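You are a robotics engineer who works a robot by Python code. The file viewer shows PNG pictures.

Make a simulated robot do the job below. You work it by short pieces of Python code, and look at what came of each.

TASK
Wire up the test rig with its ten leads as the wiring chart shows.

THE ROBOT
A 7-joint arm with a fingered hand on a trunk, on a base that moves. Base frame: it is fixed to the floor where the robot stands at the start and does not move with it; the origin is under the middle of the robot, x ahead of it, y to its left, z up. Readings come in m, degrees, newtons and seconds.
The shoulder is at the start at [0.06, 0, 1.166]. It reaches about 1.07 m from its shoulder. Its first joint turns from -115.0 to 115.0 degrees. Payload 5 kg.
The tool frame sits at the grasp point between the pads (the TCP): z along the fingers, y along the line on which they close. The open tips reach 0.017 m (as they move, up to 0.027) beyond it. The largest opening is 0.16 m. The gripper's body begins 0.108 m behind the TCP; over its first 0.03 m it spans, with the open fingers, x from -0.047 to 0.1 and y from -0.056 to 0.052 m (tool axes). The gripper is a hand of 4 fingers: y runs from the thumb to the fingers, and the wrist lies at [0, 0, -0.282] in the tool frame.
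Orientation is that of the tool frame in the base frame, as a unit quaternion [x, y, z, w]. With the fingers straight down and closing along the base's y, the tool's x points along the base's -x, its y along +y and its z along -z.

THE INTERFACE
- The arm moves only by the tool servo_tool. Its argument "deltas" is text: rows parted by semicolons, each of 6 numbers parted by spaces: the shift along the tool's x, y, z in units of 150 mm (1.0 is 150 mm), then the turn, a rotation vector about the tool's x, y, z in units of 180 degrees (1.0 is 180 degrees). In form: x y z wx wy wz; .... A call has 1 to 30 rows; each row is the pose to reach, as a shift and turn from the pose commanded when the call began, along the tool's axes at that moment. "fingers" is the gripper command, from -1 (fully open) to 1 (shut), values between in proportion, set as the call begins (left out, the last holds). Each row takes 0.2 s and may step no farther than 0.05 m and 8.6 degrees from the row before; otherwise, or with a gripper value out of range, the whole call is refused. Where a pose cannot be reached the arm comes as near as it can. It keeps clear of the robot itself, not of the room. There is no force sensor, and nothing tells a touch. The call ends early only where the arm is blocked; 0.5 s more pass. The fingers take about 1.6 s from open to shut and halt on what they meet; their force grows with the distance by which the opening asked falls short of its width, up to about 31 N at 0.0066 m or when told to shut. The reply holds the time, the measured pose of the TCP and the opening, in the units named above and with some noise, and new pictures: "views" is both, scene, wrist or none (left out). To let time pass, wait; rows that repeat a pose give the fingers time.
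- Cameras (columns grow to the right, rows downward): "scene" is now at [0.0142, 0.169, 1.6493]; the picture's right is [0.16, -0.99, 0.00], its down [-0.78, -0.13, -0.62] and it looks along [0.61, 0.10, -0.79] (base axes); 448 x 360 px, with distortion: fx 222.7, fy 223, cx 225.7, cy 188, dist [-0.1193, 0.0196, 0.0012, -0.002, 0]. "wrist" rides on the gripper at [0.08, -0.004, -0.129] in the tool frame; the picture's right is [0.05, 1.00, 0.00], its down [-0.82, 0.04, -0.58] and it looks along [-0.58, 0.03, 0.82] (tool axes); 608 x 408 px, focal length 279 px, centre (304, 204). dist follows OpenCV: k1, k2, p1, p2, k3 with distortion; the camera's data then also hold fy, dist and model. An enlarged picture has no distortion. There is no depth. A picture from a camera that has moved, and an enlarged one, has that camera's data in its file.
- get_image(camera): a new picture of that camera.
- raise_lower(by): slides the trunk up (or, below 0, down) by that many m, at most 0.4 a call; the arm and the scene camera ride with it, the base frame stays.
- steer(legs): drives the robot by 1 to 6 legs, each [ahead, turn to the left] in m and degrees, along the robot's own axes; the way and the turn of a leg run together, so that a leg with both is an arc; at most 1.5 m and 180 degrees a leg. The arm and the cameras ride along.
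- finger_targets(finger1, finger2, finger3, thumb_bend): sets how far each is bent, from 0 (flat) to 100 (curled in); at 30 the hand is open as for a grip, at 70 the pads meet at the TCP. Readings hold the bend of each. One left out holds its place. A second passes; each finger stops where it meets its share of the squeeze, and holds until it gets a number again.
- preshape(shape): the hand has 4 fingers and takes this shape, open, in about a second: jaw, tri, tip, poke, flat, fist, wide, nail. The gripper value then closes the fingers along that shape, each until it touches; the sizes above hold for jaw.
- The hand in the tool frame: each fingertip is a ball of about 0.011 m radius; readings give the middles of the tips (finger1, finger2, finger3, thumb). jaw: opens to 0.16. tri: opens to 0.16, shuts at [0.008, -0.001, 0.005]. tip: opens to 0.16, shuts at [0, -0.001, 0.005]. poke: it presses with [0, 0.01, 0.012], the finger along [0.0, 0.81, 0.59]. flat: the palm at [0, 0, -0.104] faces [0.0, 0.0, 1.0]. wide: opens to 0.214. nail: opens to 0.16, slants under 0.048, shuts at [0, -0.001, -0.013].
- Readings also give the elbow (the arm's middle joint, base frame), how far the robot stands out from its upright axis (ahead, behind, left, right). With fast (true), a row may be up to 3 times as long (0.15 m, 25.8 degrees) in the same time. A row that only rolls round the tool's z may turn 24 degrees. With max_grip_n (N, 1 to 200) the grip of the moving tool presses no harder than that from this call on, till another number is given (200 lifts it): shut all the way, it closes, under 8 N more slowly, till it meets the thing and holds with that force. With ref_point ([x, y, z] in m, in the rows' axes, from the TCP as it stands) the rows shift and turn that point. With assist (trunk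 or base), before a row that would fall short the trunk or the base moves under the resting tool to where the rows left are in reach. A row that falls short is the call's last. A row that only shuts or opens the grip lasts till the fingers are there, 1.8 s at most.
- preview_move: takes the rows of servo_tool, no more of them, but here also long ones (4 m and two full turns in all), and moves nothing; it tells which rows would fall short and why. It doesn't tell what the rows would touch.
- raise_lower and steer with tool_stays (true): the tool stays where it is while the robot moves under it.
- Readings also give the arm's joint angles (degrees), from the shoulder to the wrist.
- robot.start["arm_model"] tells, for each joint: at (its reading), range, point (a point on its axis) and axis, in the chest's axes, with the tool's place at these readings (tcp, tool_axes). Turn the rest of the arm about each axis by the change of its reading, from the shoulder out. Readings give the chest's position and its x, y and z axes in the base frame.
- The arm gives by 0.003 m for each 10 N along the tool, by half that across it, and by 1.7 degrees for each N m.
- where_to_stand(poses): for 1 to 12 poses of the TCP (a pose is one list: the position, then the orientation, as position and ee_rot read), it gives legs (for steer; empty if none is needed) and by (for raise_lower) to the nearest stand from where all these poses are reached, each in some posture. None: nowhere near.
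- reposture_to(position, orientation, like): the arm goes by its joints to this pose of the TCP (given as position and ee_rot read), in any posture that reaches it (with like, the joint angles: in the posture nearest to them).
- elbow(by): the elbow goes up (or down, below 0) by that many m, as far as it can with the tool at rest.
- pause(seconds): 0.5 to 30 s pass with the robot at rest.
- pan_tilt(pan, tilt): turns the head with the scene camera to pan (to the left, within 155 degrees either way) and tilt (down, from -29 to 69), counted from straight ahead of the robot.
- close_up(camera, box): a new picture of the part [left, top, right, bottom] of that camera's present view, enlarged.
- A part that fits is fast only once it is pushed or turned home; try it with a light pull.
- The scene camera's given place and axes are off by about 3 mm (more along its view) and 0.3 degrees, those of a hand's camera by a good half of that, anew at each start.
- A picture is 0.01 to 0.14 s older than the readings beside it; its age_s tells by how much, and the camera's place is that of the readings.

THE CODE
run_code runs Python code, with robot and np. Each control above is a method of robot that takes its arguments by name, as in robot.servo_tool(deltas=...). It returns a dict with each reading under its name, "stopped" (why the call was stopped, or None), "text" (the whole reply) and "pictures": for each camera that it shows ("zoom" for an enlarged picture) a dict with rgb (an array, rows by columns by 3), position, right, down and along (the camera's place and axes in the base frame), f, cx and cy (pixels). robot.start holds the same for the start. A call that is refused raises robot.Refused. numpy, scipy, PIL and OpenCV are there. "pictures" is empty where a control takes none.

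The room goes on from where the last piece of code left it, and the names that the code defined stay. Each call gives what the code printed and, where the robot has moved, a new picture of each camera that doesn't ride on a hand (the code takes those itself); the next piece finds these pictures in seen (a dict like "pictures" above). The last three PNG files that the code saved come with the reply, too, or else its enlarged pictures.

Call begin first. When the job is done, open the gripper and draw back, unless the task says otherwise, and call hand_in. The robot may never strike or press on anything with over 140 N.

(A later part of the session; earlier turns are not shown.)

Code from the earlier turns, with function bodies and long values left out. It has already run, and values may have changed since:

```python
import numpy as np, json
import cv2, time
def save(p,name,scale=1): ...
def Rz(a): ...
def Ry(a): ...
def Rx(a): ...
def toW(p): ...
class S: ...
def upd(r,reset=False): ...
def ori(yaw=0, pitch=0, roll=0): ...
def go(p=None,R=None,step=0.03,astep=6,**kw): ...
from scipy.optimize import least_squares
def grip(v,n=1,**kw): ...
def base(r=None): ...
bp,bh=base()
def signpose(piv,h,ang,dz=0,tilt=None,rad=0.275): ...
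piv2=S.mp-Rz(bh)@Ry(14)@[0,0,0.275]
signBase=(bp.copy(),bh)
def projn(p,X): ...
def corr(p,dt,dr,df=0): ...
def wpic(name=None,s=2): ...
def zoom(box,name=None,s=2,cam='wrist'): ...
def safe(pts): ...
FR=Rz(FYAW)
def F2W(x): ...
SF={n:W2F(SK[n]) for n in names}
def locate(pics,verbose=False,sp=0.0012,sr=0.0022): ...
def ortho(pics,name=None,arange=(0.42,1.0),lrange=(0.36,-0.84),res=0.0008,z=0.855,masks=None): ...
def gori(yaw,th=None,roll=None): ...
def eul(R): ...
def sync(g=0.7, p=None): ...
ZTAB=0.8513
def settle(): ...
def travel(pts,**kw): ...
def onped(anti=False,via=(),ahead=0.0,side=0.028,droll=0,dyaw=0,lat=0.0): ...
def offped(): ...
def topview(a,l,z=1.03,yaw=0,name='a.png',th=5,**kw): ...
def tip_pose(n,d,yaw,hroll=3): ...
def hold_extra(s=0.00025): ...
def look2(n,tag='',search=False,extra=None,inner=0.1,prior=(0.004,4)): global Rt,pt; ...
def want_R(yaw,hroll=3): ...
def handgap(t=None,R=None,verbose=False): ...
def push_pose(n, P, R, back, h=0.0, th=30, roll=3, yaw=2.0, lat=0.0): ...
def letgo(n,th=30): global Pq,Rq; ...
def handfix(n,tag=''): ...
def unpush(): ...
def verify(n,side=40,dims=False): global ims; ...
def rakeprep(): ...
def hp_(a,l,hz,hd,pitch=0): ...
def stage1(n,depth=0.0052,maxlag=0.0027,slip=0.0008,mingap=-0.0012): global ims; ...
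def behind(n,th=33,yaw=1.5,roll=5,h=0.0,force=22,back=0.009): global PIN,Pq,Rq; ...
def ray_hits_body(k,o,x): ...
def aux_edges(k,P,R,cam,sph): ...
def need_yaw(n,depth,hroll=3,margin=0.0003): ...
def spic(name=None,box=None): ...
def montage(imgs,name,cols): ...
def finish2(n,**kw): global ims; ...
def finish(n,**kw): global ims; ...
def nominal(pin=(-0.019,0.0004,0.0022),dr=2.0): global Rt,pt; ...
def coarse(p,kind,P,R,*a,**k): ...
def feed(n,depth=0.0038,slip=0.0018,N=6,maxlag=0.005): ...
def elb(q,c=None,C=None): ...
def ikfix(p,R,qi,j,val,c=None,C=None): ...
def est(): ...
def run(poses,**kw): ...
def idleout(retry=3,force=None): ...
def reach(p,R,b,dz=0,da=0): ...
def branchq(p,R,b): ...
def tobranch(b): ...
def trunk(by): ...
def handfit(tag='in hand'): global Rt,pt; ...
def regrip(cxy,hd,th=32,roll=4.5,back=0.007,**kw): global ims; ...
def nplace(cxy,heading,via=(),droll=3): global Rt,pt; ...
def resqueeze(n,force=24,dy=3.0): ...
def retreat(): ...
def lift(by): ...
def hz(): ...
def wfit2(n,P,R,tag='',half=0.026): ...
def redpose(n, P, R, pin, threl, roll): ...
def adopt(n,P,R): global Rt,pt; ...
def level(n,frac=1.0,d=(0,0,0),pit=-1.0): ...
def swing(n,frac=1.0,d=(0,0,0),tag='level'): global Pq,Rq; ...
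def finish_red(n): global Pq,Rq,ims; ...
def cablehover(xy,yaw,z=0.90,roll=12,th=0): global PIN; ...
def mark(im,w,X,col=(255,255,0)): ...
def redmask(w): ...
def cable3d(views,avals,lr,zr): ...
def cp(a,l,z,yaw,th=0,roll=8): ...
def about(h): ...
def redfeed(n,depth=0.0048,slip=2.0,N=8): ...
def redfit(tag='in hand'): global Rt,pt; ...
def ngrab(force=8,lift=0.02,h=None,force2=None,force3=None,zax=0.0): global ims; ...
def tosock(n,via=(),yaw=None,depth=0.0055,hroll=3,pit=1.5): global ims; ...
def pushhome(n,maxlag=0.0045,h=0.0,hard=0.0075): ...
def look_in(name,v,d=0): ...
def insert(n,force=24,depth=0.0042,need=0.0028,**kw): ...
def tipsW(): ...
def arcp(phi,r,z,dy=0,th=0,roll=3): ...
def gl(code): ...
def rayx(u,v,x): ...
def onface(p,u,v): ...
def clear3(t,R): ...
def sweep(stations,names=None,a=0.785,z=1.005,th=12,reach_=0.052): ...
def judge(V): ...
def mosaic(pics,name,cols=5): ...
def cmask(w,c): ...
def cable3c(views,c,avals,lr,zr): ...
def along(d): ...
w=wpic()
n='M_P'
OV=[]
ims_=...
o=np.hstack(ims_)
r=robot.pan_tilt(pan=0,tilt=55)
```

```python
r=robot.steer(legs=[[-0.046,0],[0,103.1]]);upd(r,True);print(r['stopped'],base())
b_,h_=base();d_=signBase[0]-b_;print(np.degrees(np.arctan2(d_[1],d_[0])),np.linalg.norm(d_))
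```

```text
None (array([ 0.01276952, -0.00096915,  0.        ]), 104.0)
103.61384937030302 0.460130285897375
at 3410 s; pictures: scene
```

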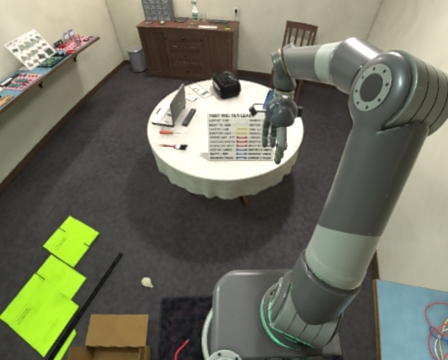

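```python
r=robot.steer(legs=[[0.46,0]]);upd(r,True);print(r['stopped'],base());est()
z_=robot.close_up(camera='scene',box=[150,100,330,245])['pictures']['zoom'];zW=toW(z_)
def signcorners(piv,h,ang=30.5,L=0.304,Wd=0.425):
    return np.array([piv+Rz(h)@(Ry(ang)@[0,0,s]+[0,y,0]) for s,y in ((0,Wd/2),(0,-Wd/2),(L,-Wd/2),(L,Wd/2))])
im=cv2.resize(z_['rgb'],None,fx=2,fy=2,interpolation=cv2.INTER_CUBIC)
for u in projn(zW,signcorners(piv2,bh)): cv2.drawMarker(im,(int(2*u[0]),int(2*u[1])),(255,0,255),0,12,1)
save(im,'s.png')
```

```text
None (array([-0.09800952,  0.44416584,  0.        ]), 104.6)
q [27.7, 25.0, 33.6, 94.8, -40.8, 94.4, -18.6] elbow [-0.09   0.699  1.691] p [-0.225  0.992  1.278]
at 3413 s; pictures: scene, s.png
```

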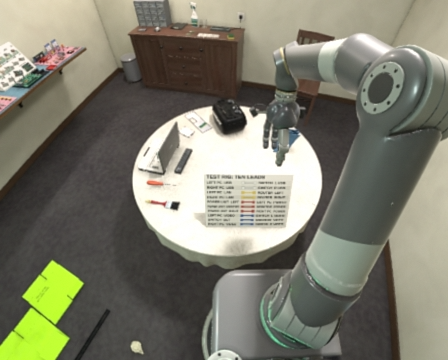

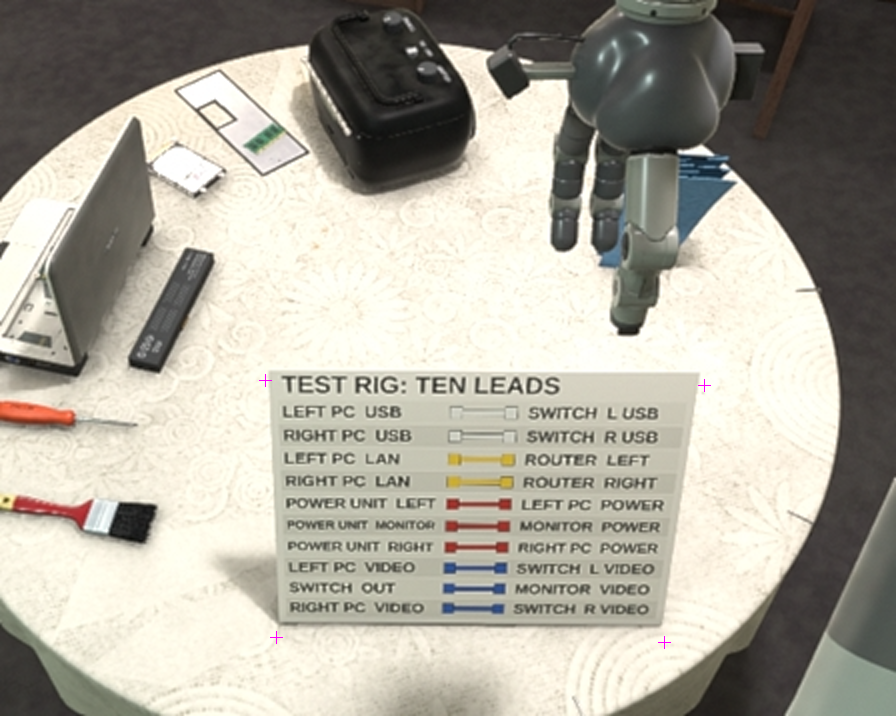

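```python
obs=np.array([(279,622),(662,626),(699,374),(269,372)])/2
def fs(x): return (projn(zW,signcorners(np.array([x[0],x[1],piv2[2]]),x[2],x[3],x[4],x[5]))-obs).ravel()
s_=least_squares(lambda x:np.r_[fs(x),(x[3]-30.5)/1.0,(x[4]-0.304)/0.004,(x[5]-0.425)/0.004],[piv2[0],piv2[1],bh,30.5,0.304,0.425]);print(s_.x.round(4),s_.fun.round(1))
pv=np.array([s_.x[0],s_.x[1],piv2[2]]);hs_=s_.x[2]
travel([signpose(pv,hs_,30.5,tilt=28,rad=0.42),signpose(pv,hs_,30.5,tilt=28,rad=0.35)],step=0.02);settle();sync(0.8);est()
w=wpic();im=w['rgb'].copy()
C_=signcorners(pv,hs_)
for i in range(4):
    for t_ in np.linspace(0,1,40):
        X_=C_[i]*(1-t_)+C_[(i+1)%4]*t_
        if (X_-w['position'])@w['along']>0.03:
            u=projn(w,X_);cv2.circle(im,(int(u[0]),int(u[1])),2,(255,0,255),-1)
save(im,'w.png')
```

```text
[ -0.2783   0.94   104.1817  30.2506   0.2997   0.4228] [-0.   0.5 -0.  -0.   0.3 -0.  -0.3 -0.5 -0.2 -1.1 -0.6]
PREVIEW would fall short: row 1, 2 (row 1: the arm is stretched; short by 0.03 m and 2.0 degrees; another posture of the arm reaches the last pose; with assist the robot looks for a place from which the rows are in reach)
Traceback (most recent call last):
  File "code357", line 6, in <module>
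    travel([signpose(pv,hs_,30.5,tilt=28,rad=0.42),signpose(pv,hs_,30.5,tilt=28,rad=0.35)],step=0.02);settle();sync(0.8);est()
    ~~~~~~^^^^^^^^^^^^^^^^^^^^^^^^^^^^^^^^^^^^^^^^^^^^^^^^^^^^^^^^^^^^^^^^^^^^^^^^^^^^^^^^^^^^^^^^^^^
  File "code139", line 23, in travel
    if not safe(pts): raise RuntimeError('not in reach')
                      ^^^^^^^^^^^^^^^^^^^^^^^^^^^^^^^^^^
RuntimeError: not in reach
at 3413 s; pictures: scene
```

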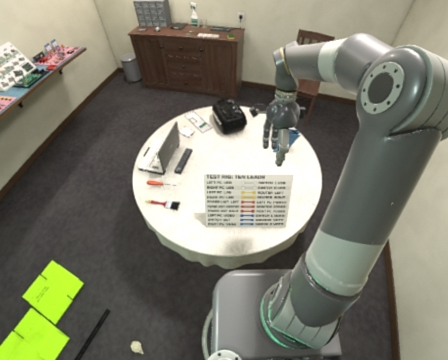

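```python
r=robot.steer(legs=[[0.03,0]]);upd(r,True);print(r['stopped'],base())
pts=[signpose(pv,hs_,27,tilt=18,rad=0.42),signpose(pv,hs_,30.3,tilt=27,rad=0.35),signpose(pv,hs_,30.3,tilt=28,rad=0.27)]
print(safe(pts))
travel(pts[:2],step=0.02);settle();sync(0.8);est()
def drawsign(w,pv,h,ang=30.3,L=0.302):
    im=w['rgb'].copy();C_=signcorners(pv,h,ang,L)
    for i in range(4):
        for t_ in np.linspace(0,1,40):
            X_=C_[i]*(1-t_)+C_[(i+1)%4]*t_
            if (X_-w['position'])@w['along']>0.03:
                u=projn(w,X_);cv2.circle(im,(int(u[0]),int(u[1])),2,(255,0,255),-1)
    return im
w=wpic();save(drawsign(w,pv,hs_),'w.png')
```

```text
None (array([-0.10540607,  0.47362413,  0.        ]), 104.69999999999999)
True
q [8.8, 64.8, 25.4, 60.1, -51.1, 102.9, -17.2] elbow [-0.172  0.892  1.486] p [-0.322  1.109  1.058]
at 3419 s; pictures: scene, w.png
```

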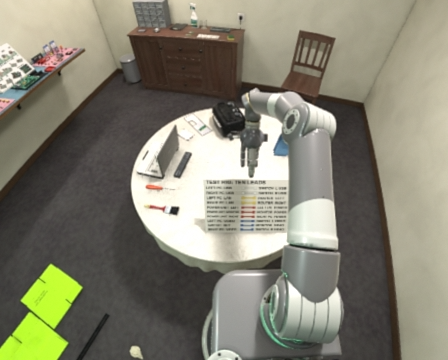

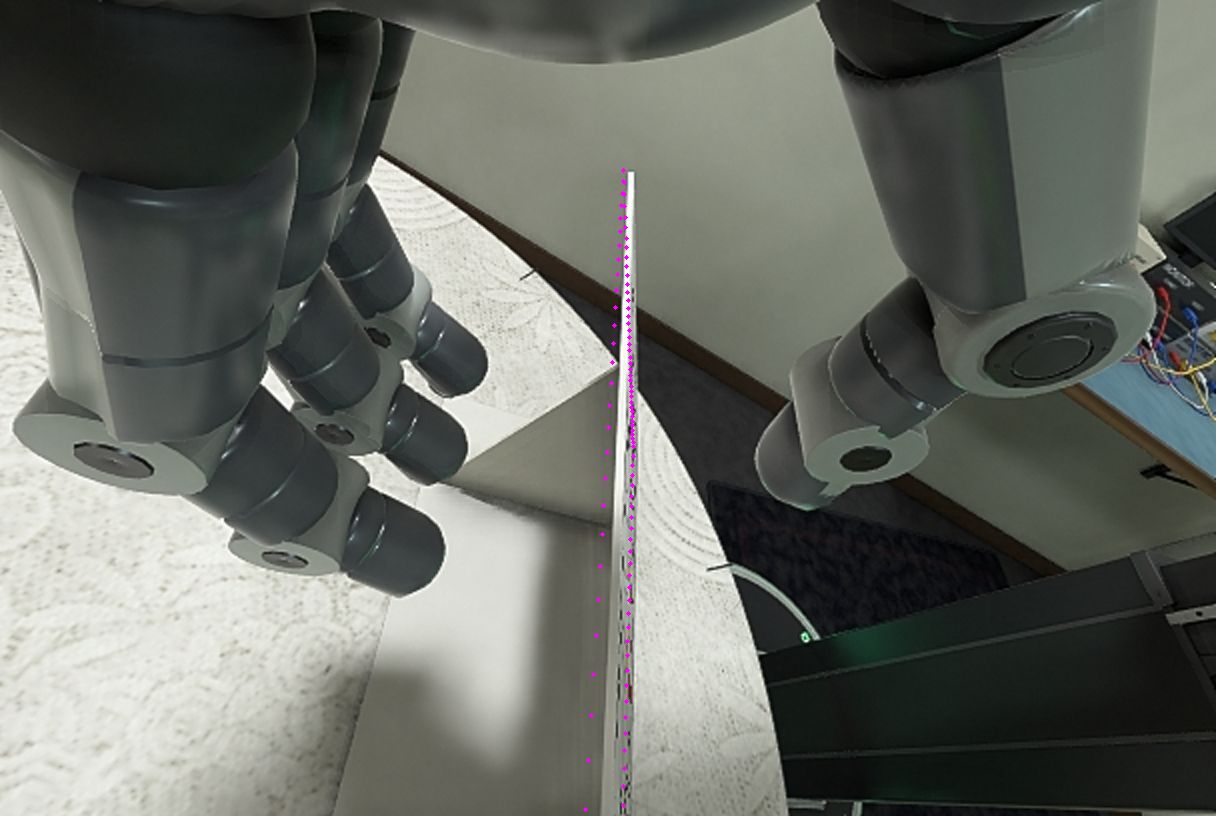

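```python
z1=zoom([300,360,700,630],'z.png',2)
travel([signpose(pv,hs_,30.3,tilt=29,rad=0.268)],step=0.008);settle()
w=wpic();save(drawsign(w,pv,hs_),'w0.png')
grip(1.0,3,max_grip_n=200);settle();print(S.last['gripper_width'],S.last['fingertips'],S.last['bend'])
w=wpic();save(drawsign(w,pv,hs_),'w.png');est()
```

```text
0.0012 [[0.0297, 0.0073, 0.0048], [-0.0005, 0.008, 0.0053], [-0.0304, 0.0087, 0.0044], [0.0002, -0.0123, 0.0031]] [71.0, 71.0, 71.0, 69.0]
q [10.5, 69.1, 26.6, 67.1, -49.9, 92.6, -10.3] elbow [-0.167  0.905  1.46 ] p [-0.311  1.071  0.981]
at 3427 s; pictures: scene, z.png, w0.png, w.png
```

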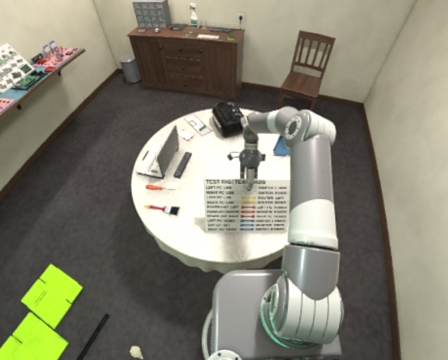

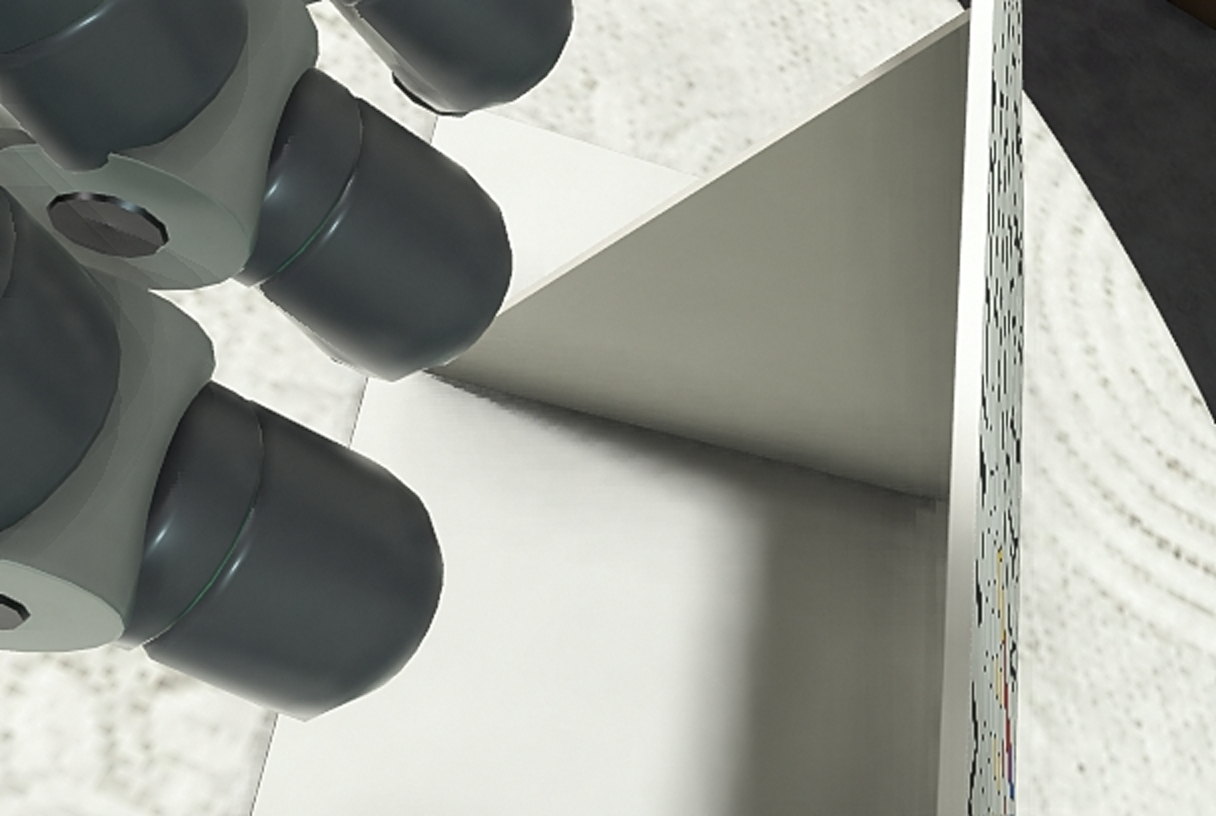

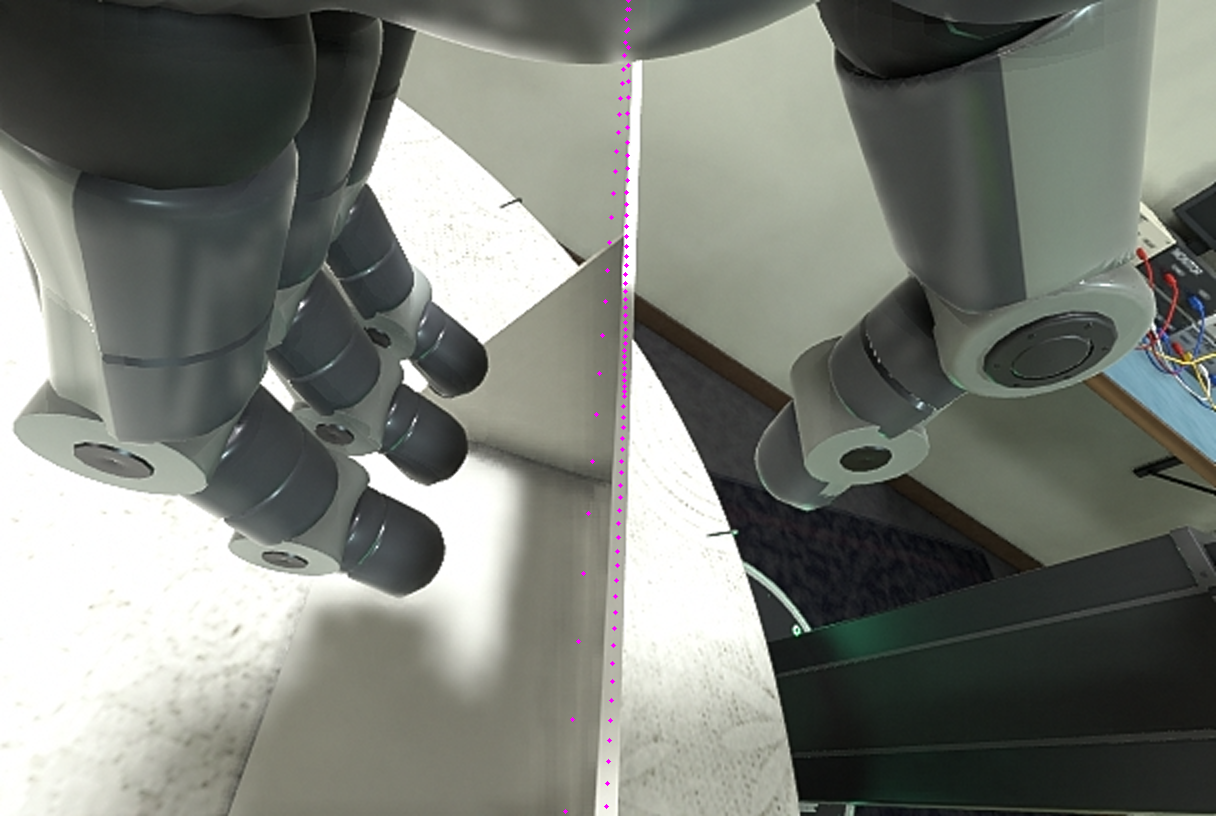

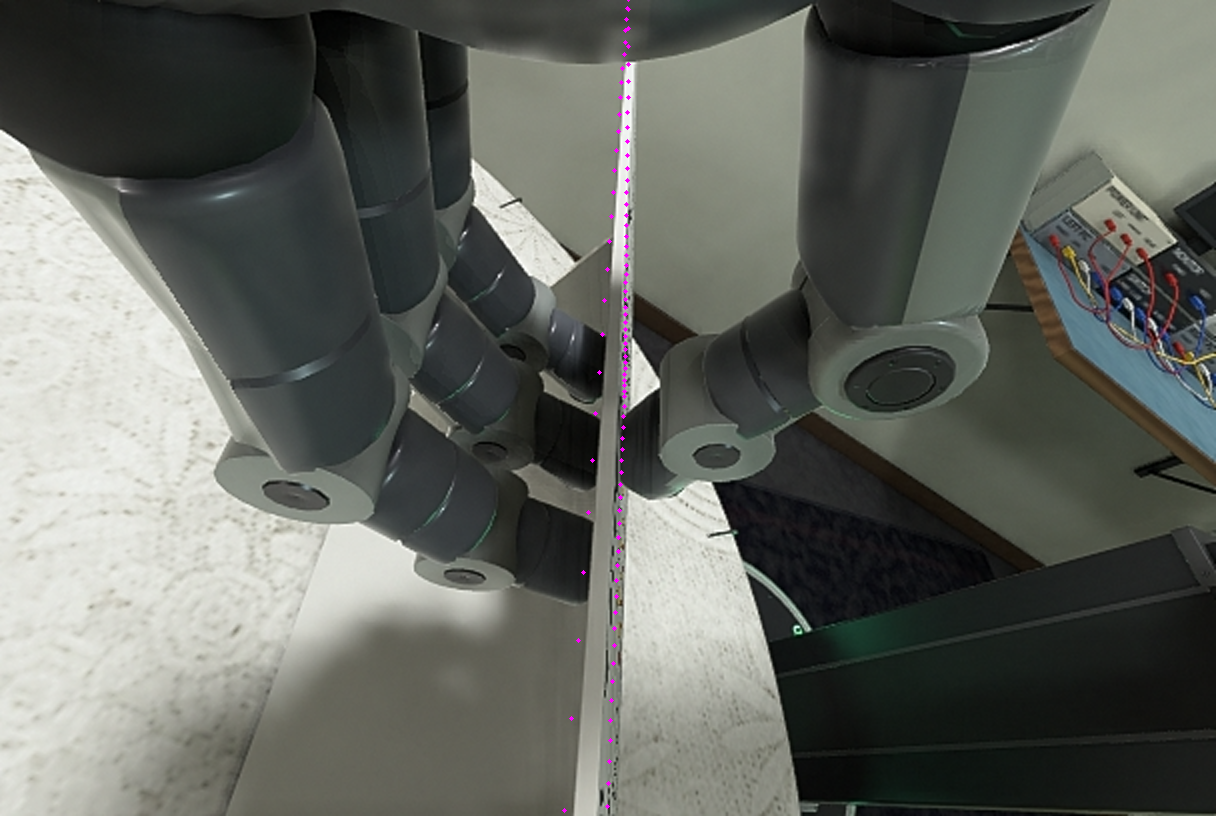

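```python
travel([signpose(pv,hs_,a_,dz=0.001,tilt=a_-1,rad=0.268) for a_ in (25,20,15,12)]+[signpose(pv,hs_,12,dz=0.03,tilt=10.5,rad=0.268)],step=0.008,astep=2)
settle();w=wpic();save(w['rgb'],'w0.png')
travel([signpose(pv,hs_,12,dz=0.17,tilt=10.5,rad=0.268)],step=0.012);settle()
w=wpic();save(w['rgb'],'w.png');est();print(S.last['gripper_width'],S.last['bend'])
z_=robot.close_up(camera='scene',box=[150,100,330,245])['pictures']['zoom'];zW=toW(z_);save(cv2.resize(z_['rgb'],None,fx=2,fy=2,interpolation=cv2.INTER_CUBIC),'s.png')
```

```text
q [26.7, 29.0, 40.0, 107.0, -39.0, 72.1, 2.3] elbow [-0.1    0.747  1.675] p [-0.292  0.994  1.182]
0.001 [71.0, 71.0, 71.0, 70.0]
at 3436 s; pictures: scene, w0.png, w.png, s.png
```

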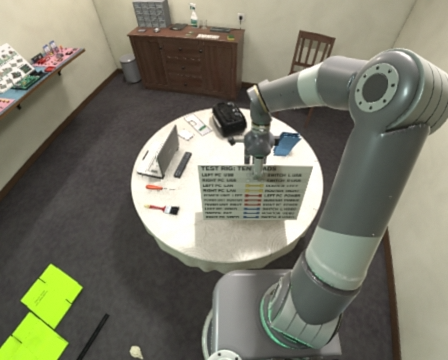

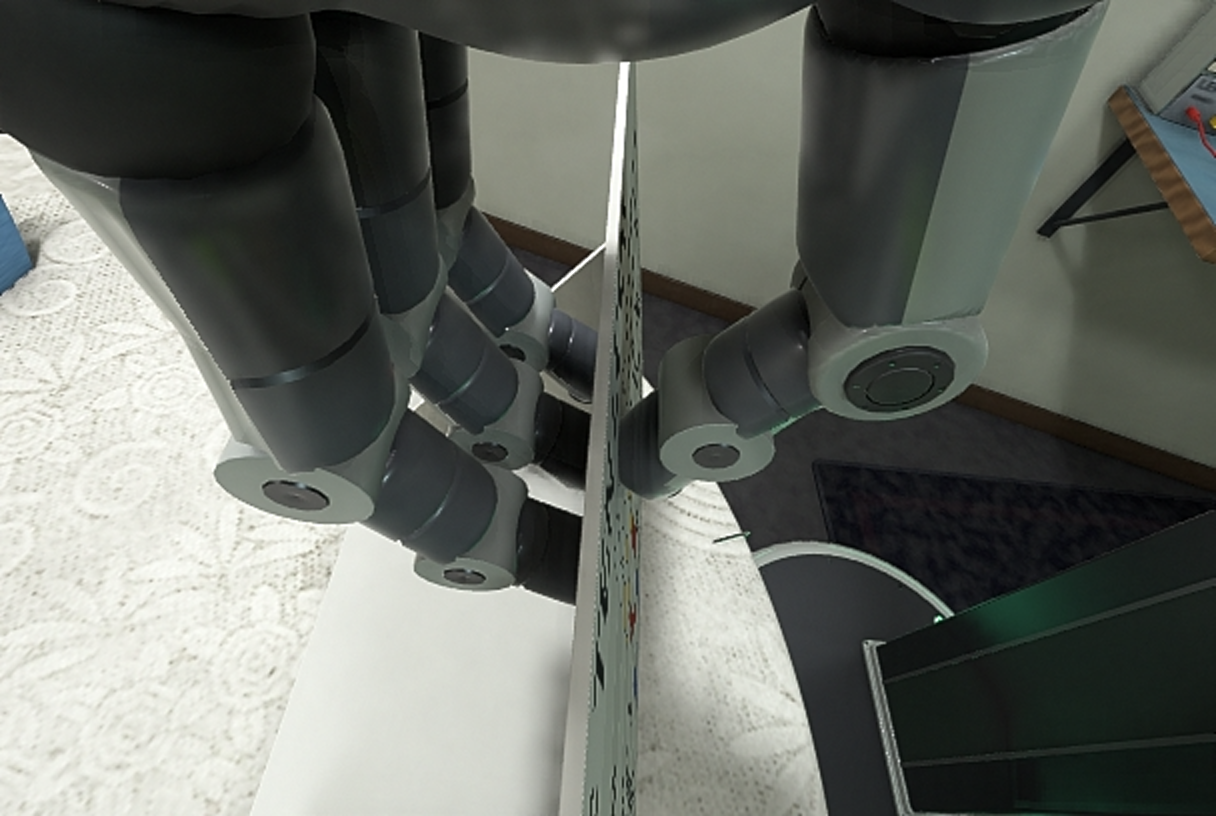

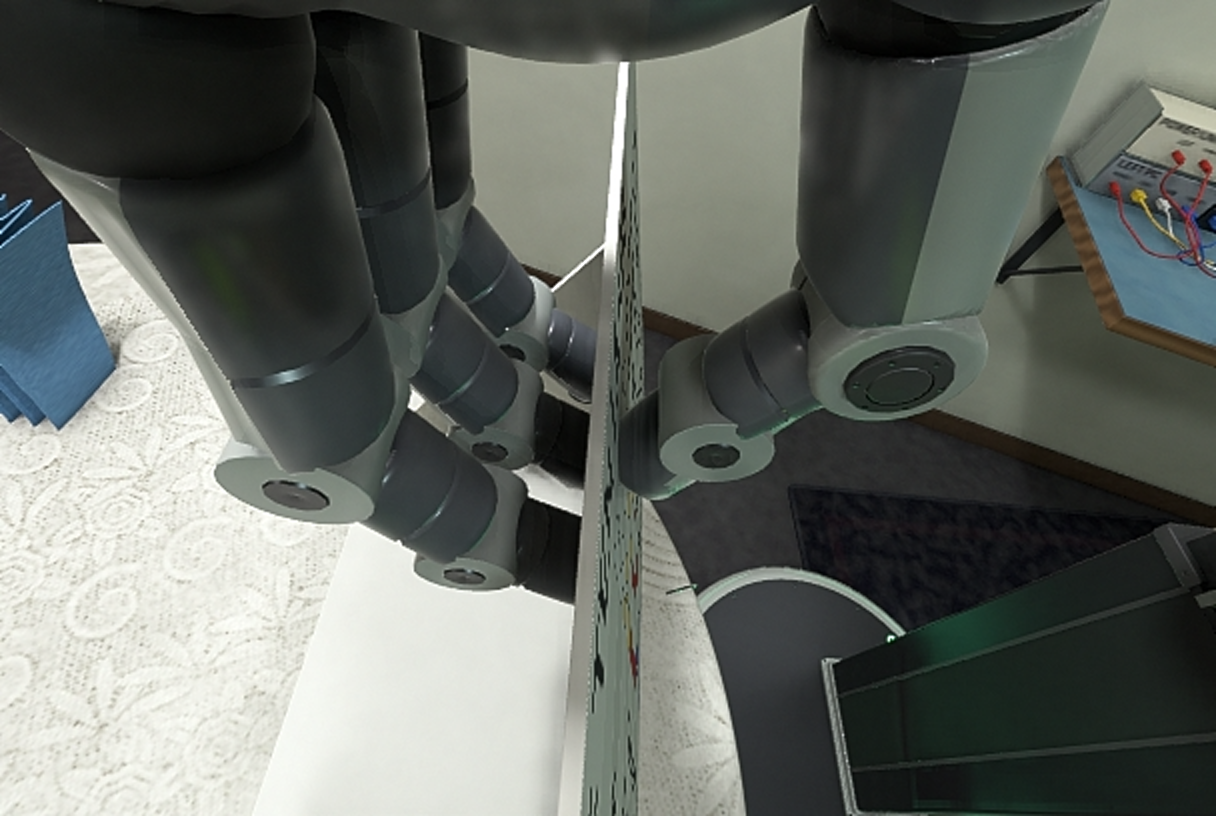

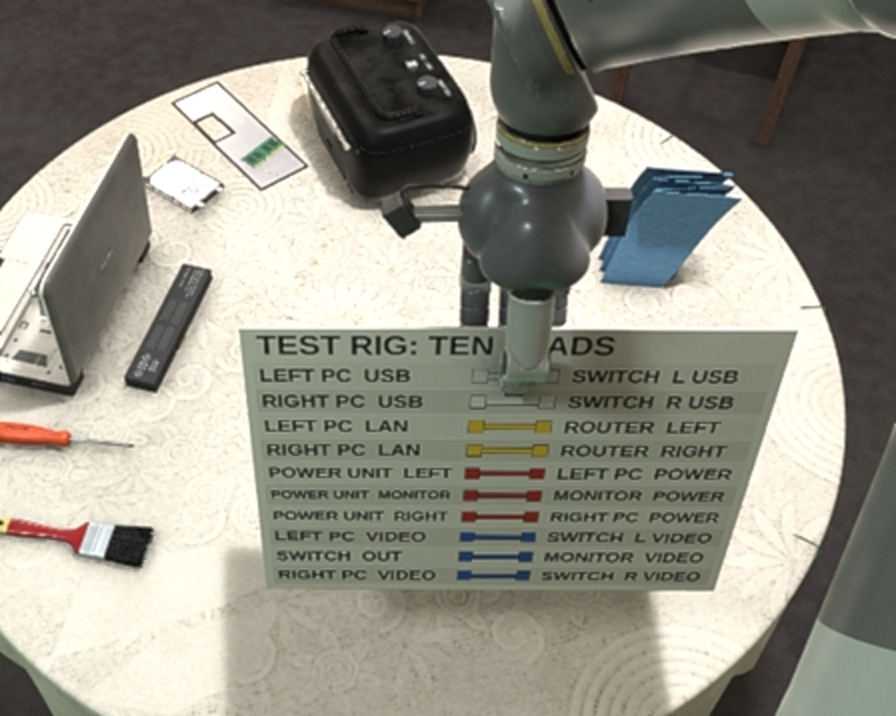

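```python
def fitsign(zW,obs,x0,prior=None):
    def C(x): return np.array([x[:3]+Rz(x[3])@Rx(x[5])@(Ry(x[4])@[0,0,s]+[0,y,0]) for s,y in ((0,0.212),(0,-0.212),(0.301,-0.212),(0.301,0.212))])
    s_=least_squares(lambda x:np.r_[(projn(zW,C(x))-obs).ravel(),[] if prior is None else prior(x)],x0);print(s_.x.round(4),s_.fun.round(1));return s_.x
x_=fitsign(zW,np.array([(267,588),(715,590),(796,331),(240,330)])/2,np.r_[pv+[0,0,0.17],hs_,13,0])
print('TCP in sign frame',(Rz(x_[3])@Rx(x_[5])@Ry(x_[4])).T@(S.mp-x_[:3]))
go(S.p+[0,0,0.03],step=0.01)
r=robot.steer(legs=[[-0.49,0]]);upd(r,True);print(r['stopped'],base())
r=robot.steer(legs=[[0,-base()[1]]]);upd(r,True);print(r['stopped'],base());est();print(S.last['gripper_width'])
w=wpic();save(w['rgb'],'w.png')
```

```text
[ -0.2722   0.9338   0.9176 104.0949  14.58    -0.5164] [ 0.4  0.1 -0.4  0.1  0.2 -0.1 -0.2 -0. ]
TCP in sign frame [-0.00860128  0.00171151  0.27038546]
None (array([0.01342236, 0.01072802, 0.        ]), 104.6)
None (array([0.0133739 , 0.01008954, 0.        ]), -3.299999999999997)
q [25.5, 28.9, 39.5, 101.5, -39.9, 79.3, -1.8] elbow [ 0.277 -0.076  1.678] p [0.559 0.025 1.224]
0.0004
at 3445 s; pictures: scene, w.png
```

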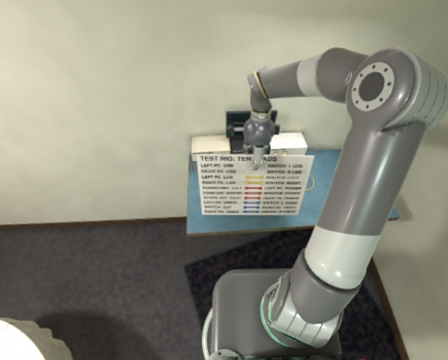

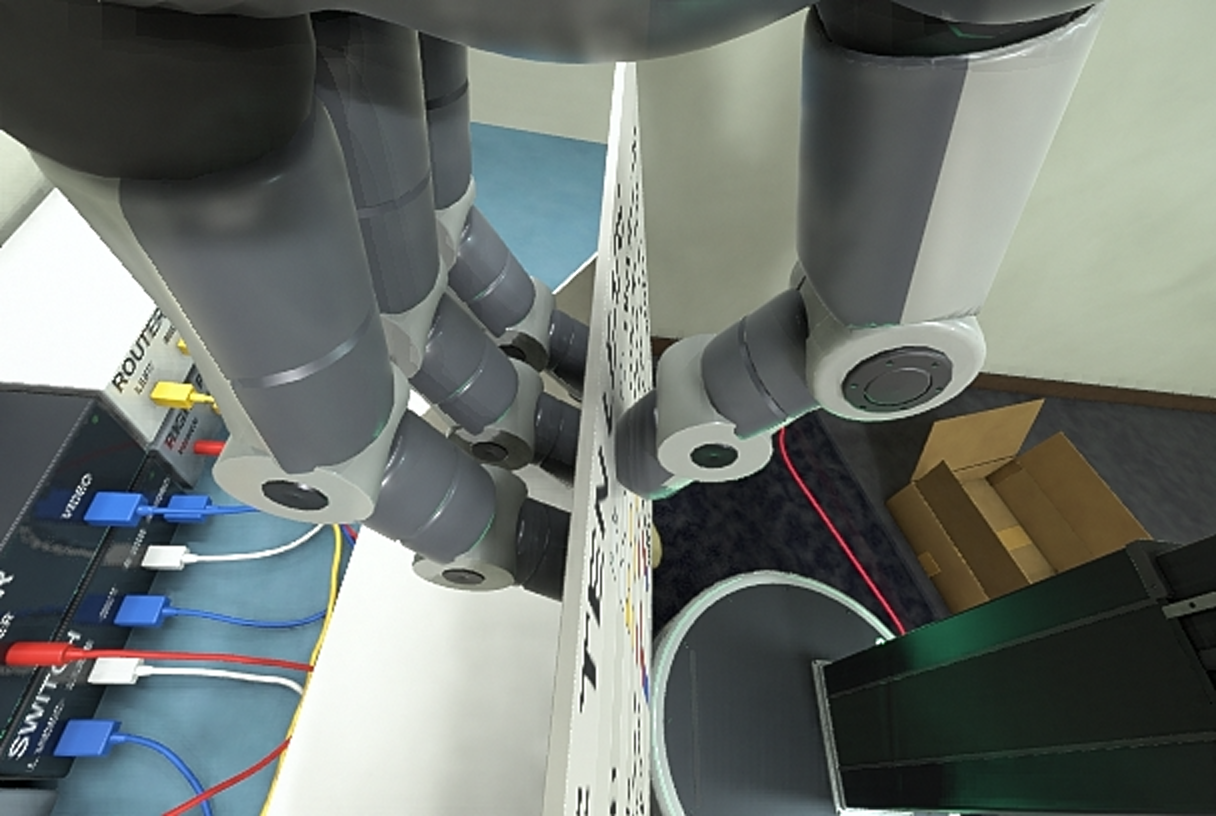

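```python
r=robot.steer(legs=[[0,3.0],[0.07,0]],tool_stays=True);upd(r,True);print(r['stopped'],base());est();print(S.last['gripper_width'])
settle()
z_=robot.close_up(camera='scene',box=[170,110,350,255])['pictures']['zoom'];zW=toW(z_);im=cv2.resize(z_['rgb'],None,fx=2,fy=2,interpolation=cv2.INTER_CUBIC)
for k in ('LP_P','PU_L','R_R','RP_V'):
    u=projn(zW,F2W(SF[k]));cv2.drawMarker(im,(int(2*u[0]),int(2*u[1])),(255,0,255),0,12,1)
save(im,'s.png')
w=wpic();dt,dr_,N=locate([w],verbose=True);im=w['rgb'].copy()
for k in SF:
    u=projn(w,F2W(SF[k]));cv2.drawMarker(im,(int(u[0]),int(u[1])),(255,0,255),0,8,1)
save(im,'w.png')
```

```text
None (array([0.08688974, 0.00798702, 0.        ]), -0.5)
q [32.7, 18.3, 40.2, 114.3, -31.9, 73.7, -3.9] elbow [ 0.286 -0.05   1.71 ] p [0.561 0.026 1.231]
0.0004
locate n 3 rms 0.47 [ 0.34 -0.38 -0.24] [0.04 0.02 0.04]
at 3449 s; pictures: scene, s.png, w.png
```

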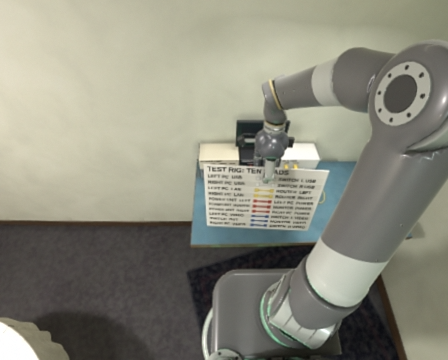

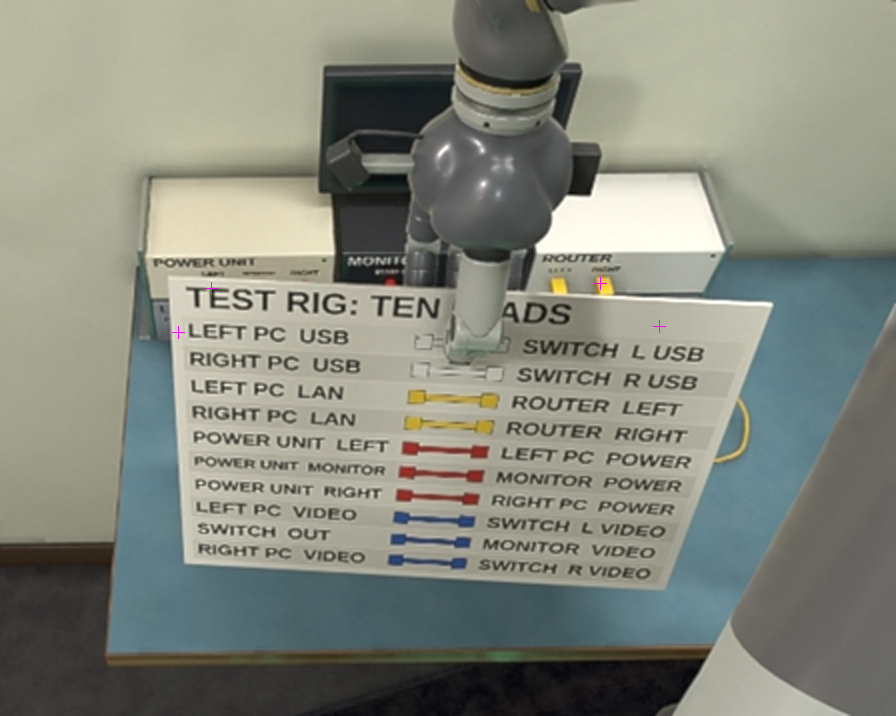

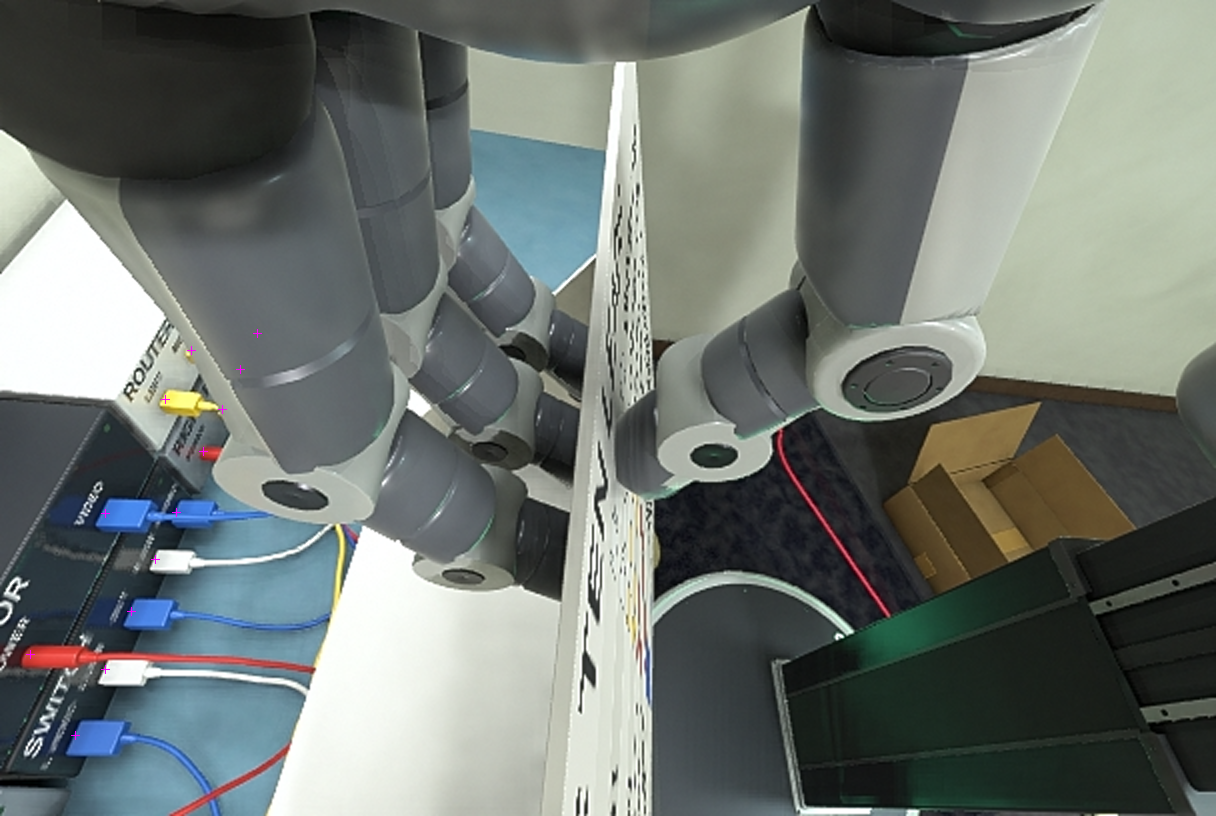

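```python
def tcpprior(x):
    q=(Rz(x[3])@Rx(x[5])@Ry(x[4])).T@(S.mp-x[:3]);return [(q[0]-0.0)/0.003]
x_=fitsign(zW,np.array([(185,562),(664,589),(773,303),(168,277)])/2,np.r_[0.49,0.025,0.96,-3,16,0],prior=tcpprior)
Rs=Rz(x_[3])@Rx(x_[5])@Ry(x_[4]);print('TCP in sign frame',Rs.T@(S.mp-x_[:3]),'tool',eul(S.R@ori(-90).T))
Rp=Rz(x_[3])@Rx(x_[5])@Ry(x_[4]-30.3)
for u,v in ((362,527),(269,816)):
    d=w['along']+w['right']*(u-w['cx'])/w['f']+w['down']*(v-w['cy'])/w['f'];o_=Rp.T@(w['position']-x_[:3]);d=Rp.T@d
    print(o_+d*(0.003-o_[2])/d[2])
```

```text
[ 0.4913  0.0302  0.9831 -3.7099 16.0259 -0.0882] [-0.8  0.2  0.5 -0.4  0.6  0.4 -0.4  0.1 -1.3]
TCP in sign frame [-0.00380323  0.00042912  0.26261827] tool [-3.6813923  10.42638924 -0.23985327]
[ 0.18551865 -0.04610062  0.003     ]
[0.18481353 0.0912389  0.003     ]
at 3449 s; pictures: none, as the robot has not moved
```

```python
pA=np.array([0.481,-0.024,ZTAB]);hA=-0.8
travel([signpose(pA,hA,16,dz=0.09,tilt=10.4,rad=0.268),signpose(pA,hA,16,dz=0.012,tilt=11.5,rad=0.268)],step=0.008,astep=2);settle();est();print(S.mp-S.p)
z_=robot.close_up(camera='scene',box=[170,130,350,275])['pictures']['zoom'];zW=toW(z_);im=cv2.resize(z_['rgb'],None,fx=2,fy=2,interpolation=cv2.INTER_CUBIC)
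for u in projn(zW,signcorners(pA+[0,0,0.012],hA,16,0.301)): cv2.drawMarker(im,(int(2*u[0]),int(2*u[1])),(255,0,255),0,12,1)
save(im,'s.png')
w=wpic();save(w['rgb'],'w.png')
```

```text
q [31.6, 29.9, 32.6, 117.8, -36.4, 58.8, -0.8] elbow [ 0.343 -0.091  1.673] p [ 0.555 -0.025  1.121]
[ 0.00141292 -0.00160371 -0.00141813]
at 3454 s; pictures: scene, s.png, w.png
```

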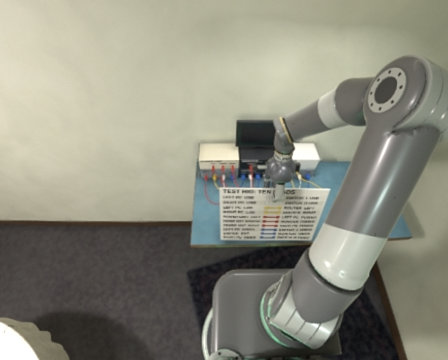

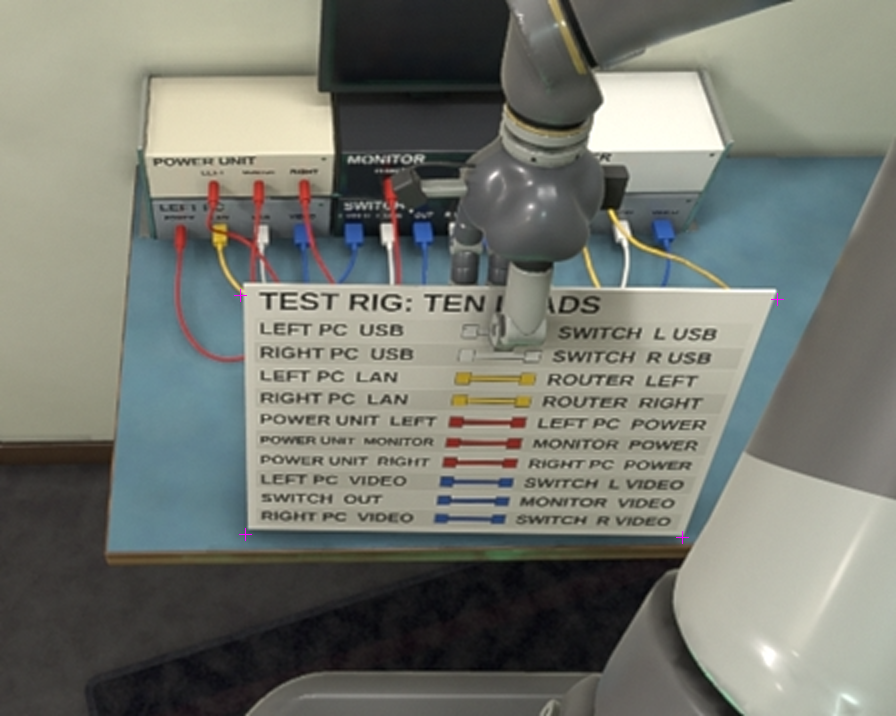

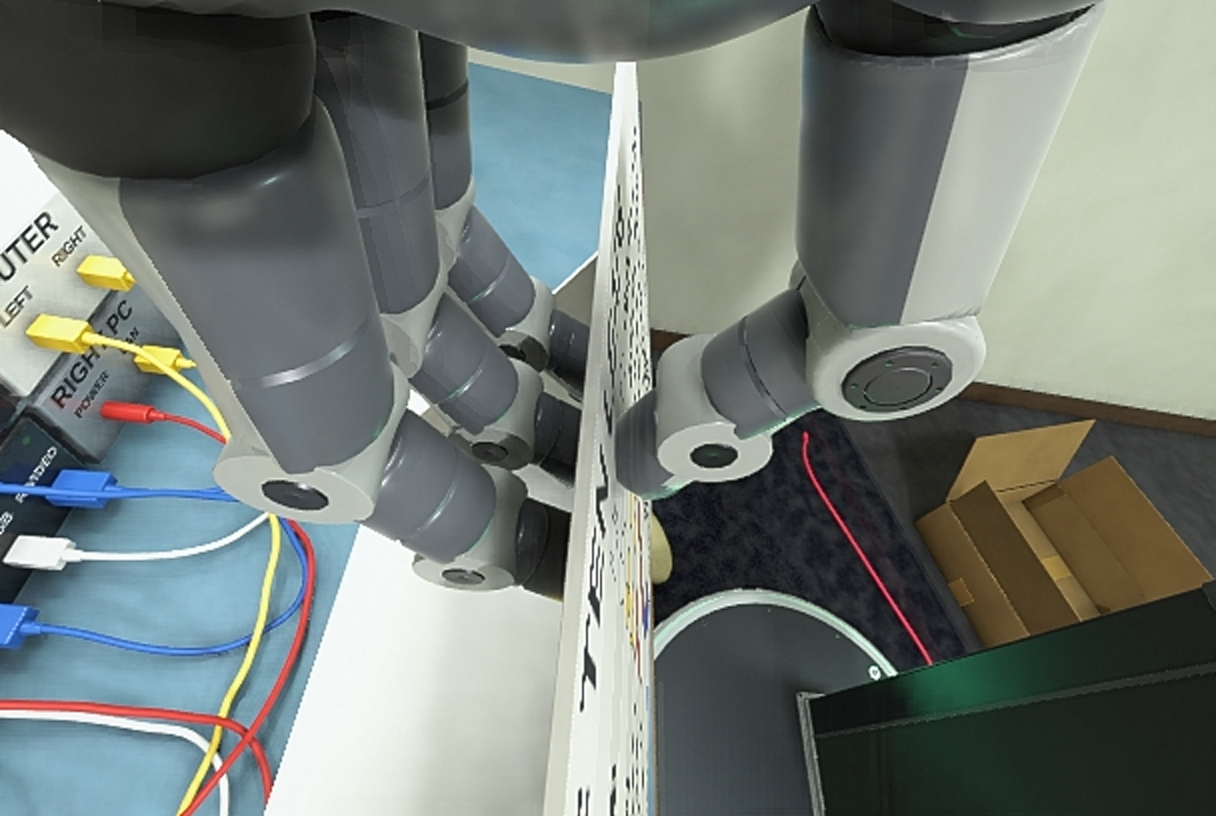

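```python
pA=np.array([0.482,-0.024,ZTAB])
travel([signpose(pA,hA,16.5,dz=0.001,tilt=12,rad=0.268),signpose(pA,hA,21,dz=0.0,tilt=18,rad=0.268),signpose(pA,hA,27,dz=0.0,tilt=25.5,rad=0.268)],step=0.005,astep=1.5);settle();est();print(S.mp-S.p)
def seesign(piv,h,ang,name='s.png'):
    global zW
    z_=robot.close_up(camera='scene',box=[170,130,350,275])['pictures']['zoom'];zW=toW(z_);im=cv2.resize(z_['rgb'],None,fx=2,fy=2,interpolation=cv2.INTER_CUBIC)
    for u in projn(zW,signcorners(piv,h,ang,0.301)): cv2.drawMarker(im,(int(2*u[0]),int(2*u[1])),(255,0,255),0,12,1)
    save(im,name)
seesign(pA,hA,27)
w=wpic();save(w['rgb'],'w.png')
```

```text
q [24.0, 47.2, 28.3, 95.6, -44.8, 82.2, -9.9] elbow [ 0.433 -0.103  1.591] p [ 0.604 -0.026  1.09 ]
[ 0.00220875 -0.00069045 -0.00018975]
at 3458 s; pictures: scene, s.png, w.png
```

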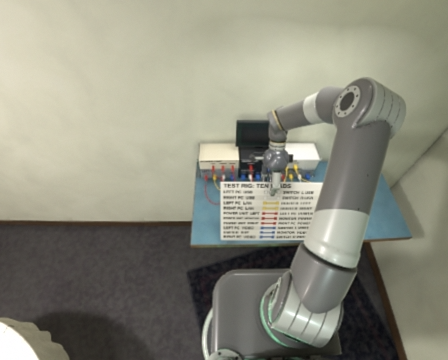

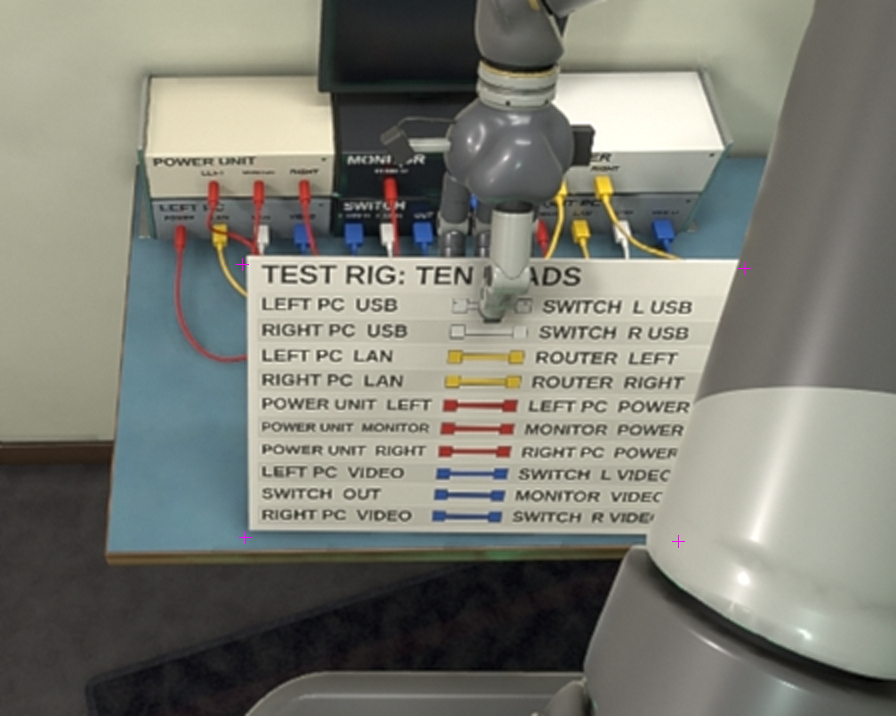

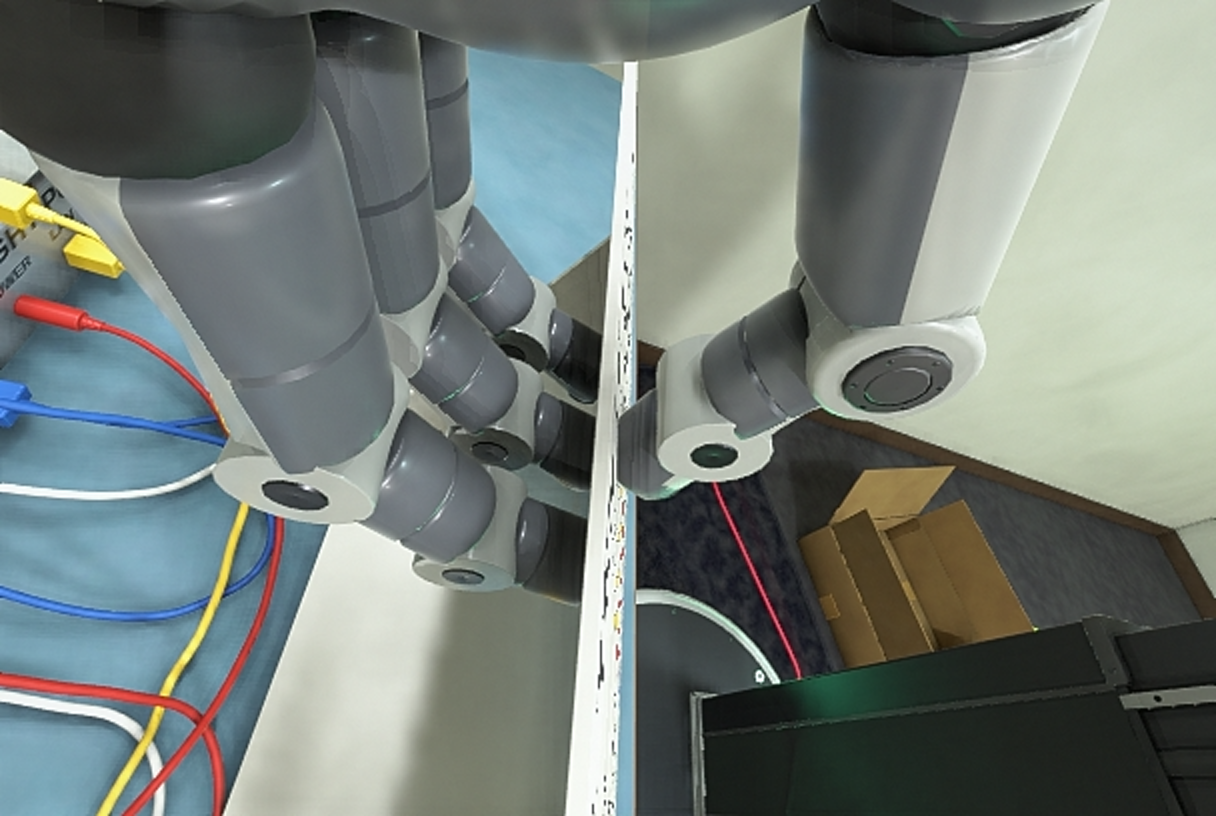

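```python
def sp2(a,z,tilt=28.7): return (np.array([a,-0.026,z]),Rz(hA)@Ry(tilt)@ori(-90))
def backedge(w):
    g=w['rgb'].astype(float);out=[]
    for v in (560,700,800):
        row=g[v,150:420];s=row[:,0]-row[:,2]*0.0;k=np.argmax(np.convolve(row[:,0],[1,1,1,0,-1,-1,-1],'same')[5:-5]*((row[:,2]>120)[5:-5]))+5;out.append(150+k)
    return out
travel([sp2(0.6165,1.083)],step=0.003,astep=1);settle();print(S.mp)
w=wpic();save(w['rgb'],'w0.png');print(backedge(w))
travel([sp2(0.638,1.083)],step=0.003,astep=1);settle();print(S.mp)
w=wpic();save(w['rgb'],'w.png');print(backedge(w))
seesign(pA+[0.022,0,0],hA,30)
```

```text
[ 0.61768511 -0.02647178  1.0841    ]
[np.int64(313), np.int64(262), np.int64(226)]
[ 0.63859958 -0.02970364  1.0868    ]
[np.int64(340), np.int64(294), np.int64(262)]
at 3463 s; pictures: scene, w0.png, w.png, s.png
```

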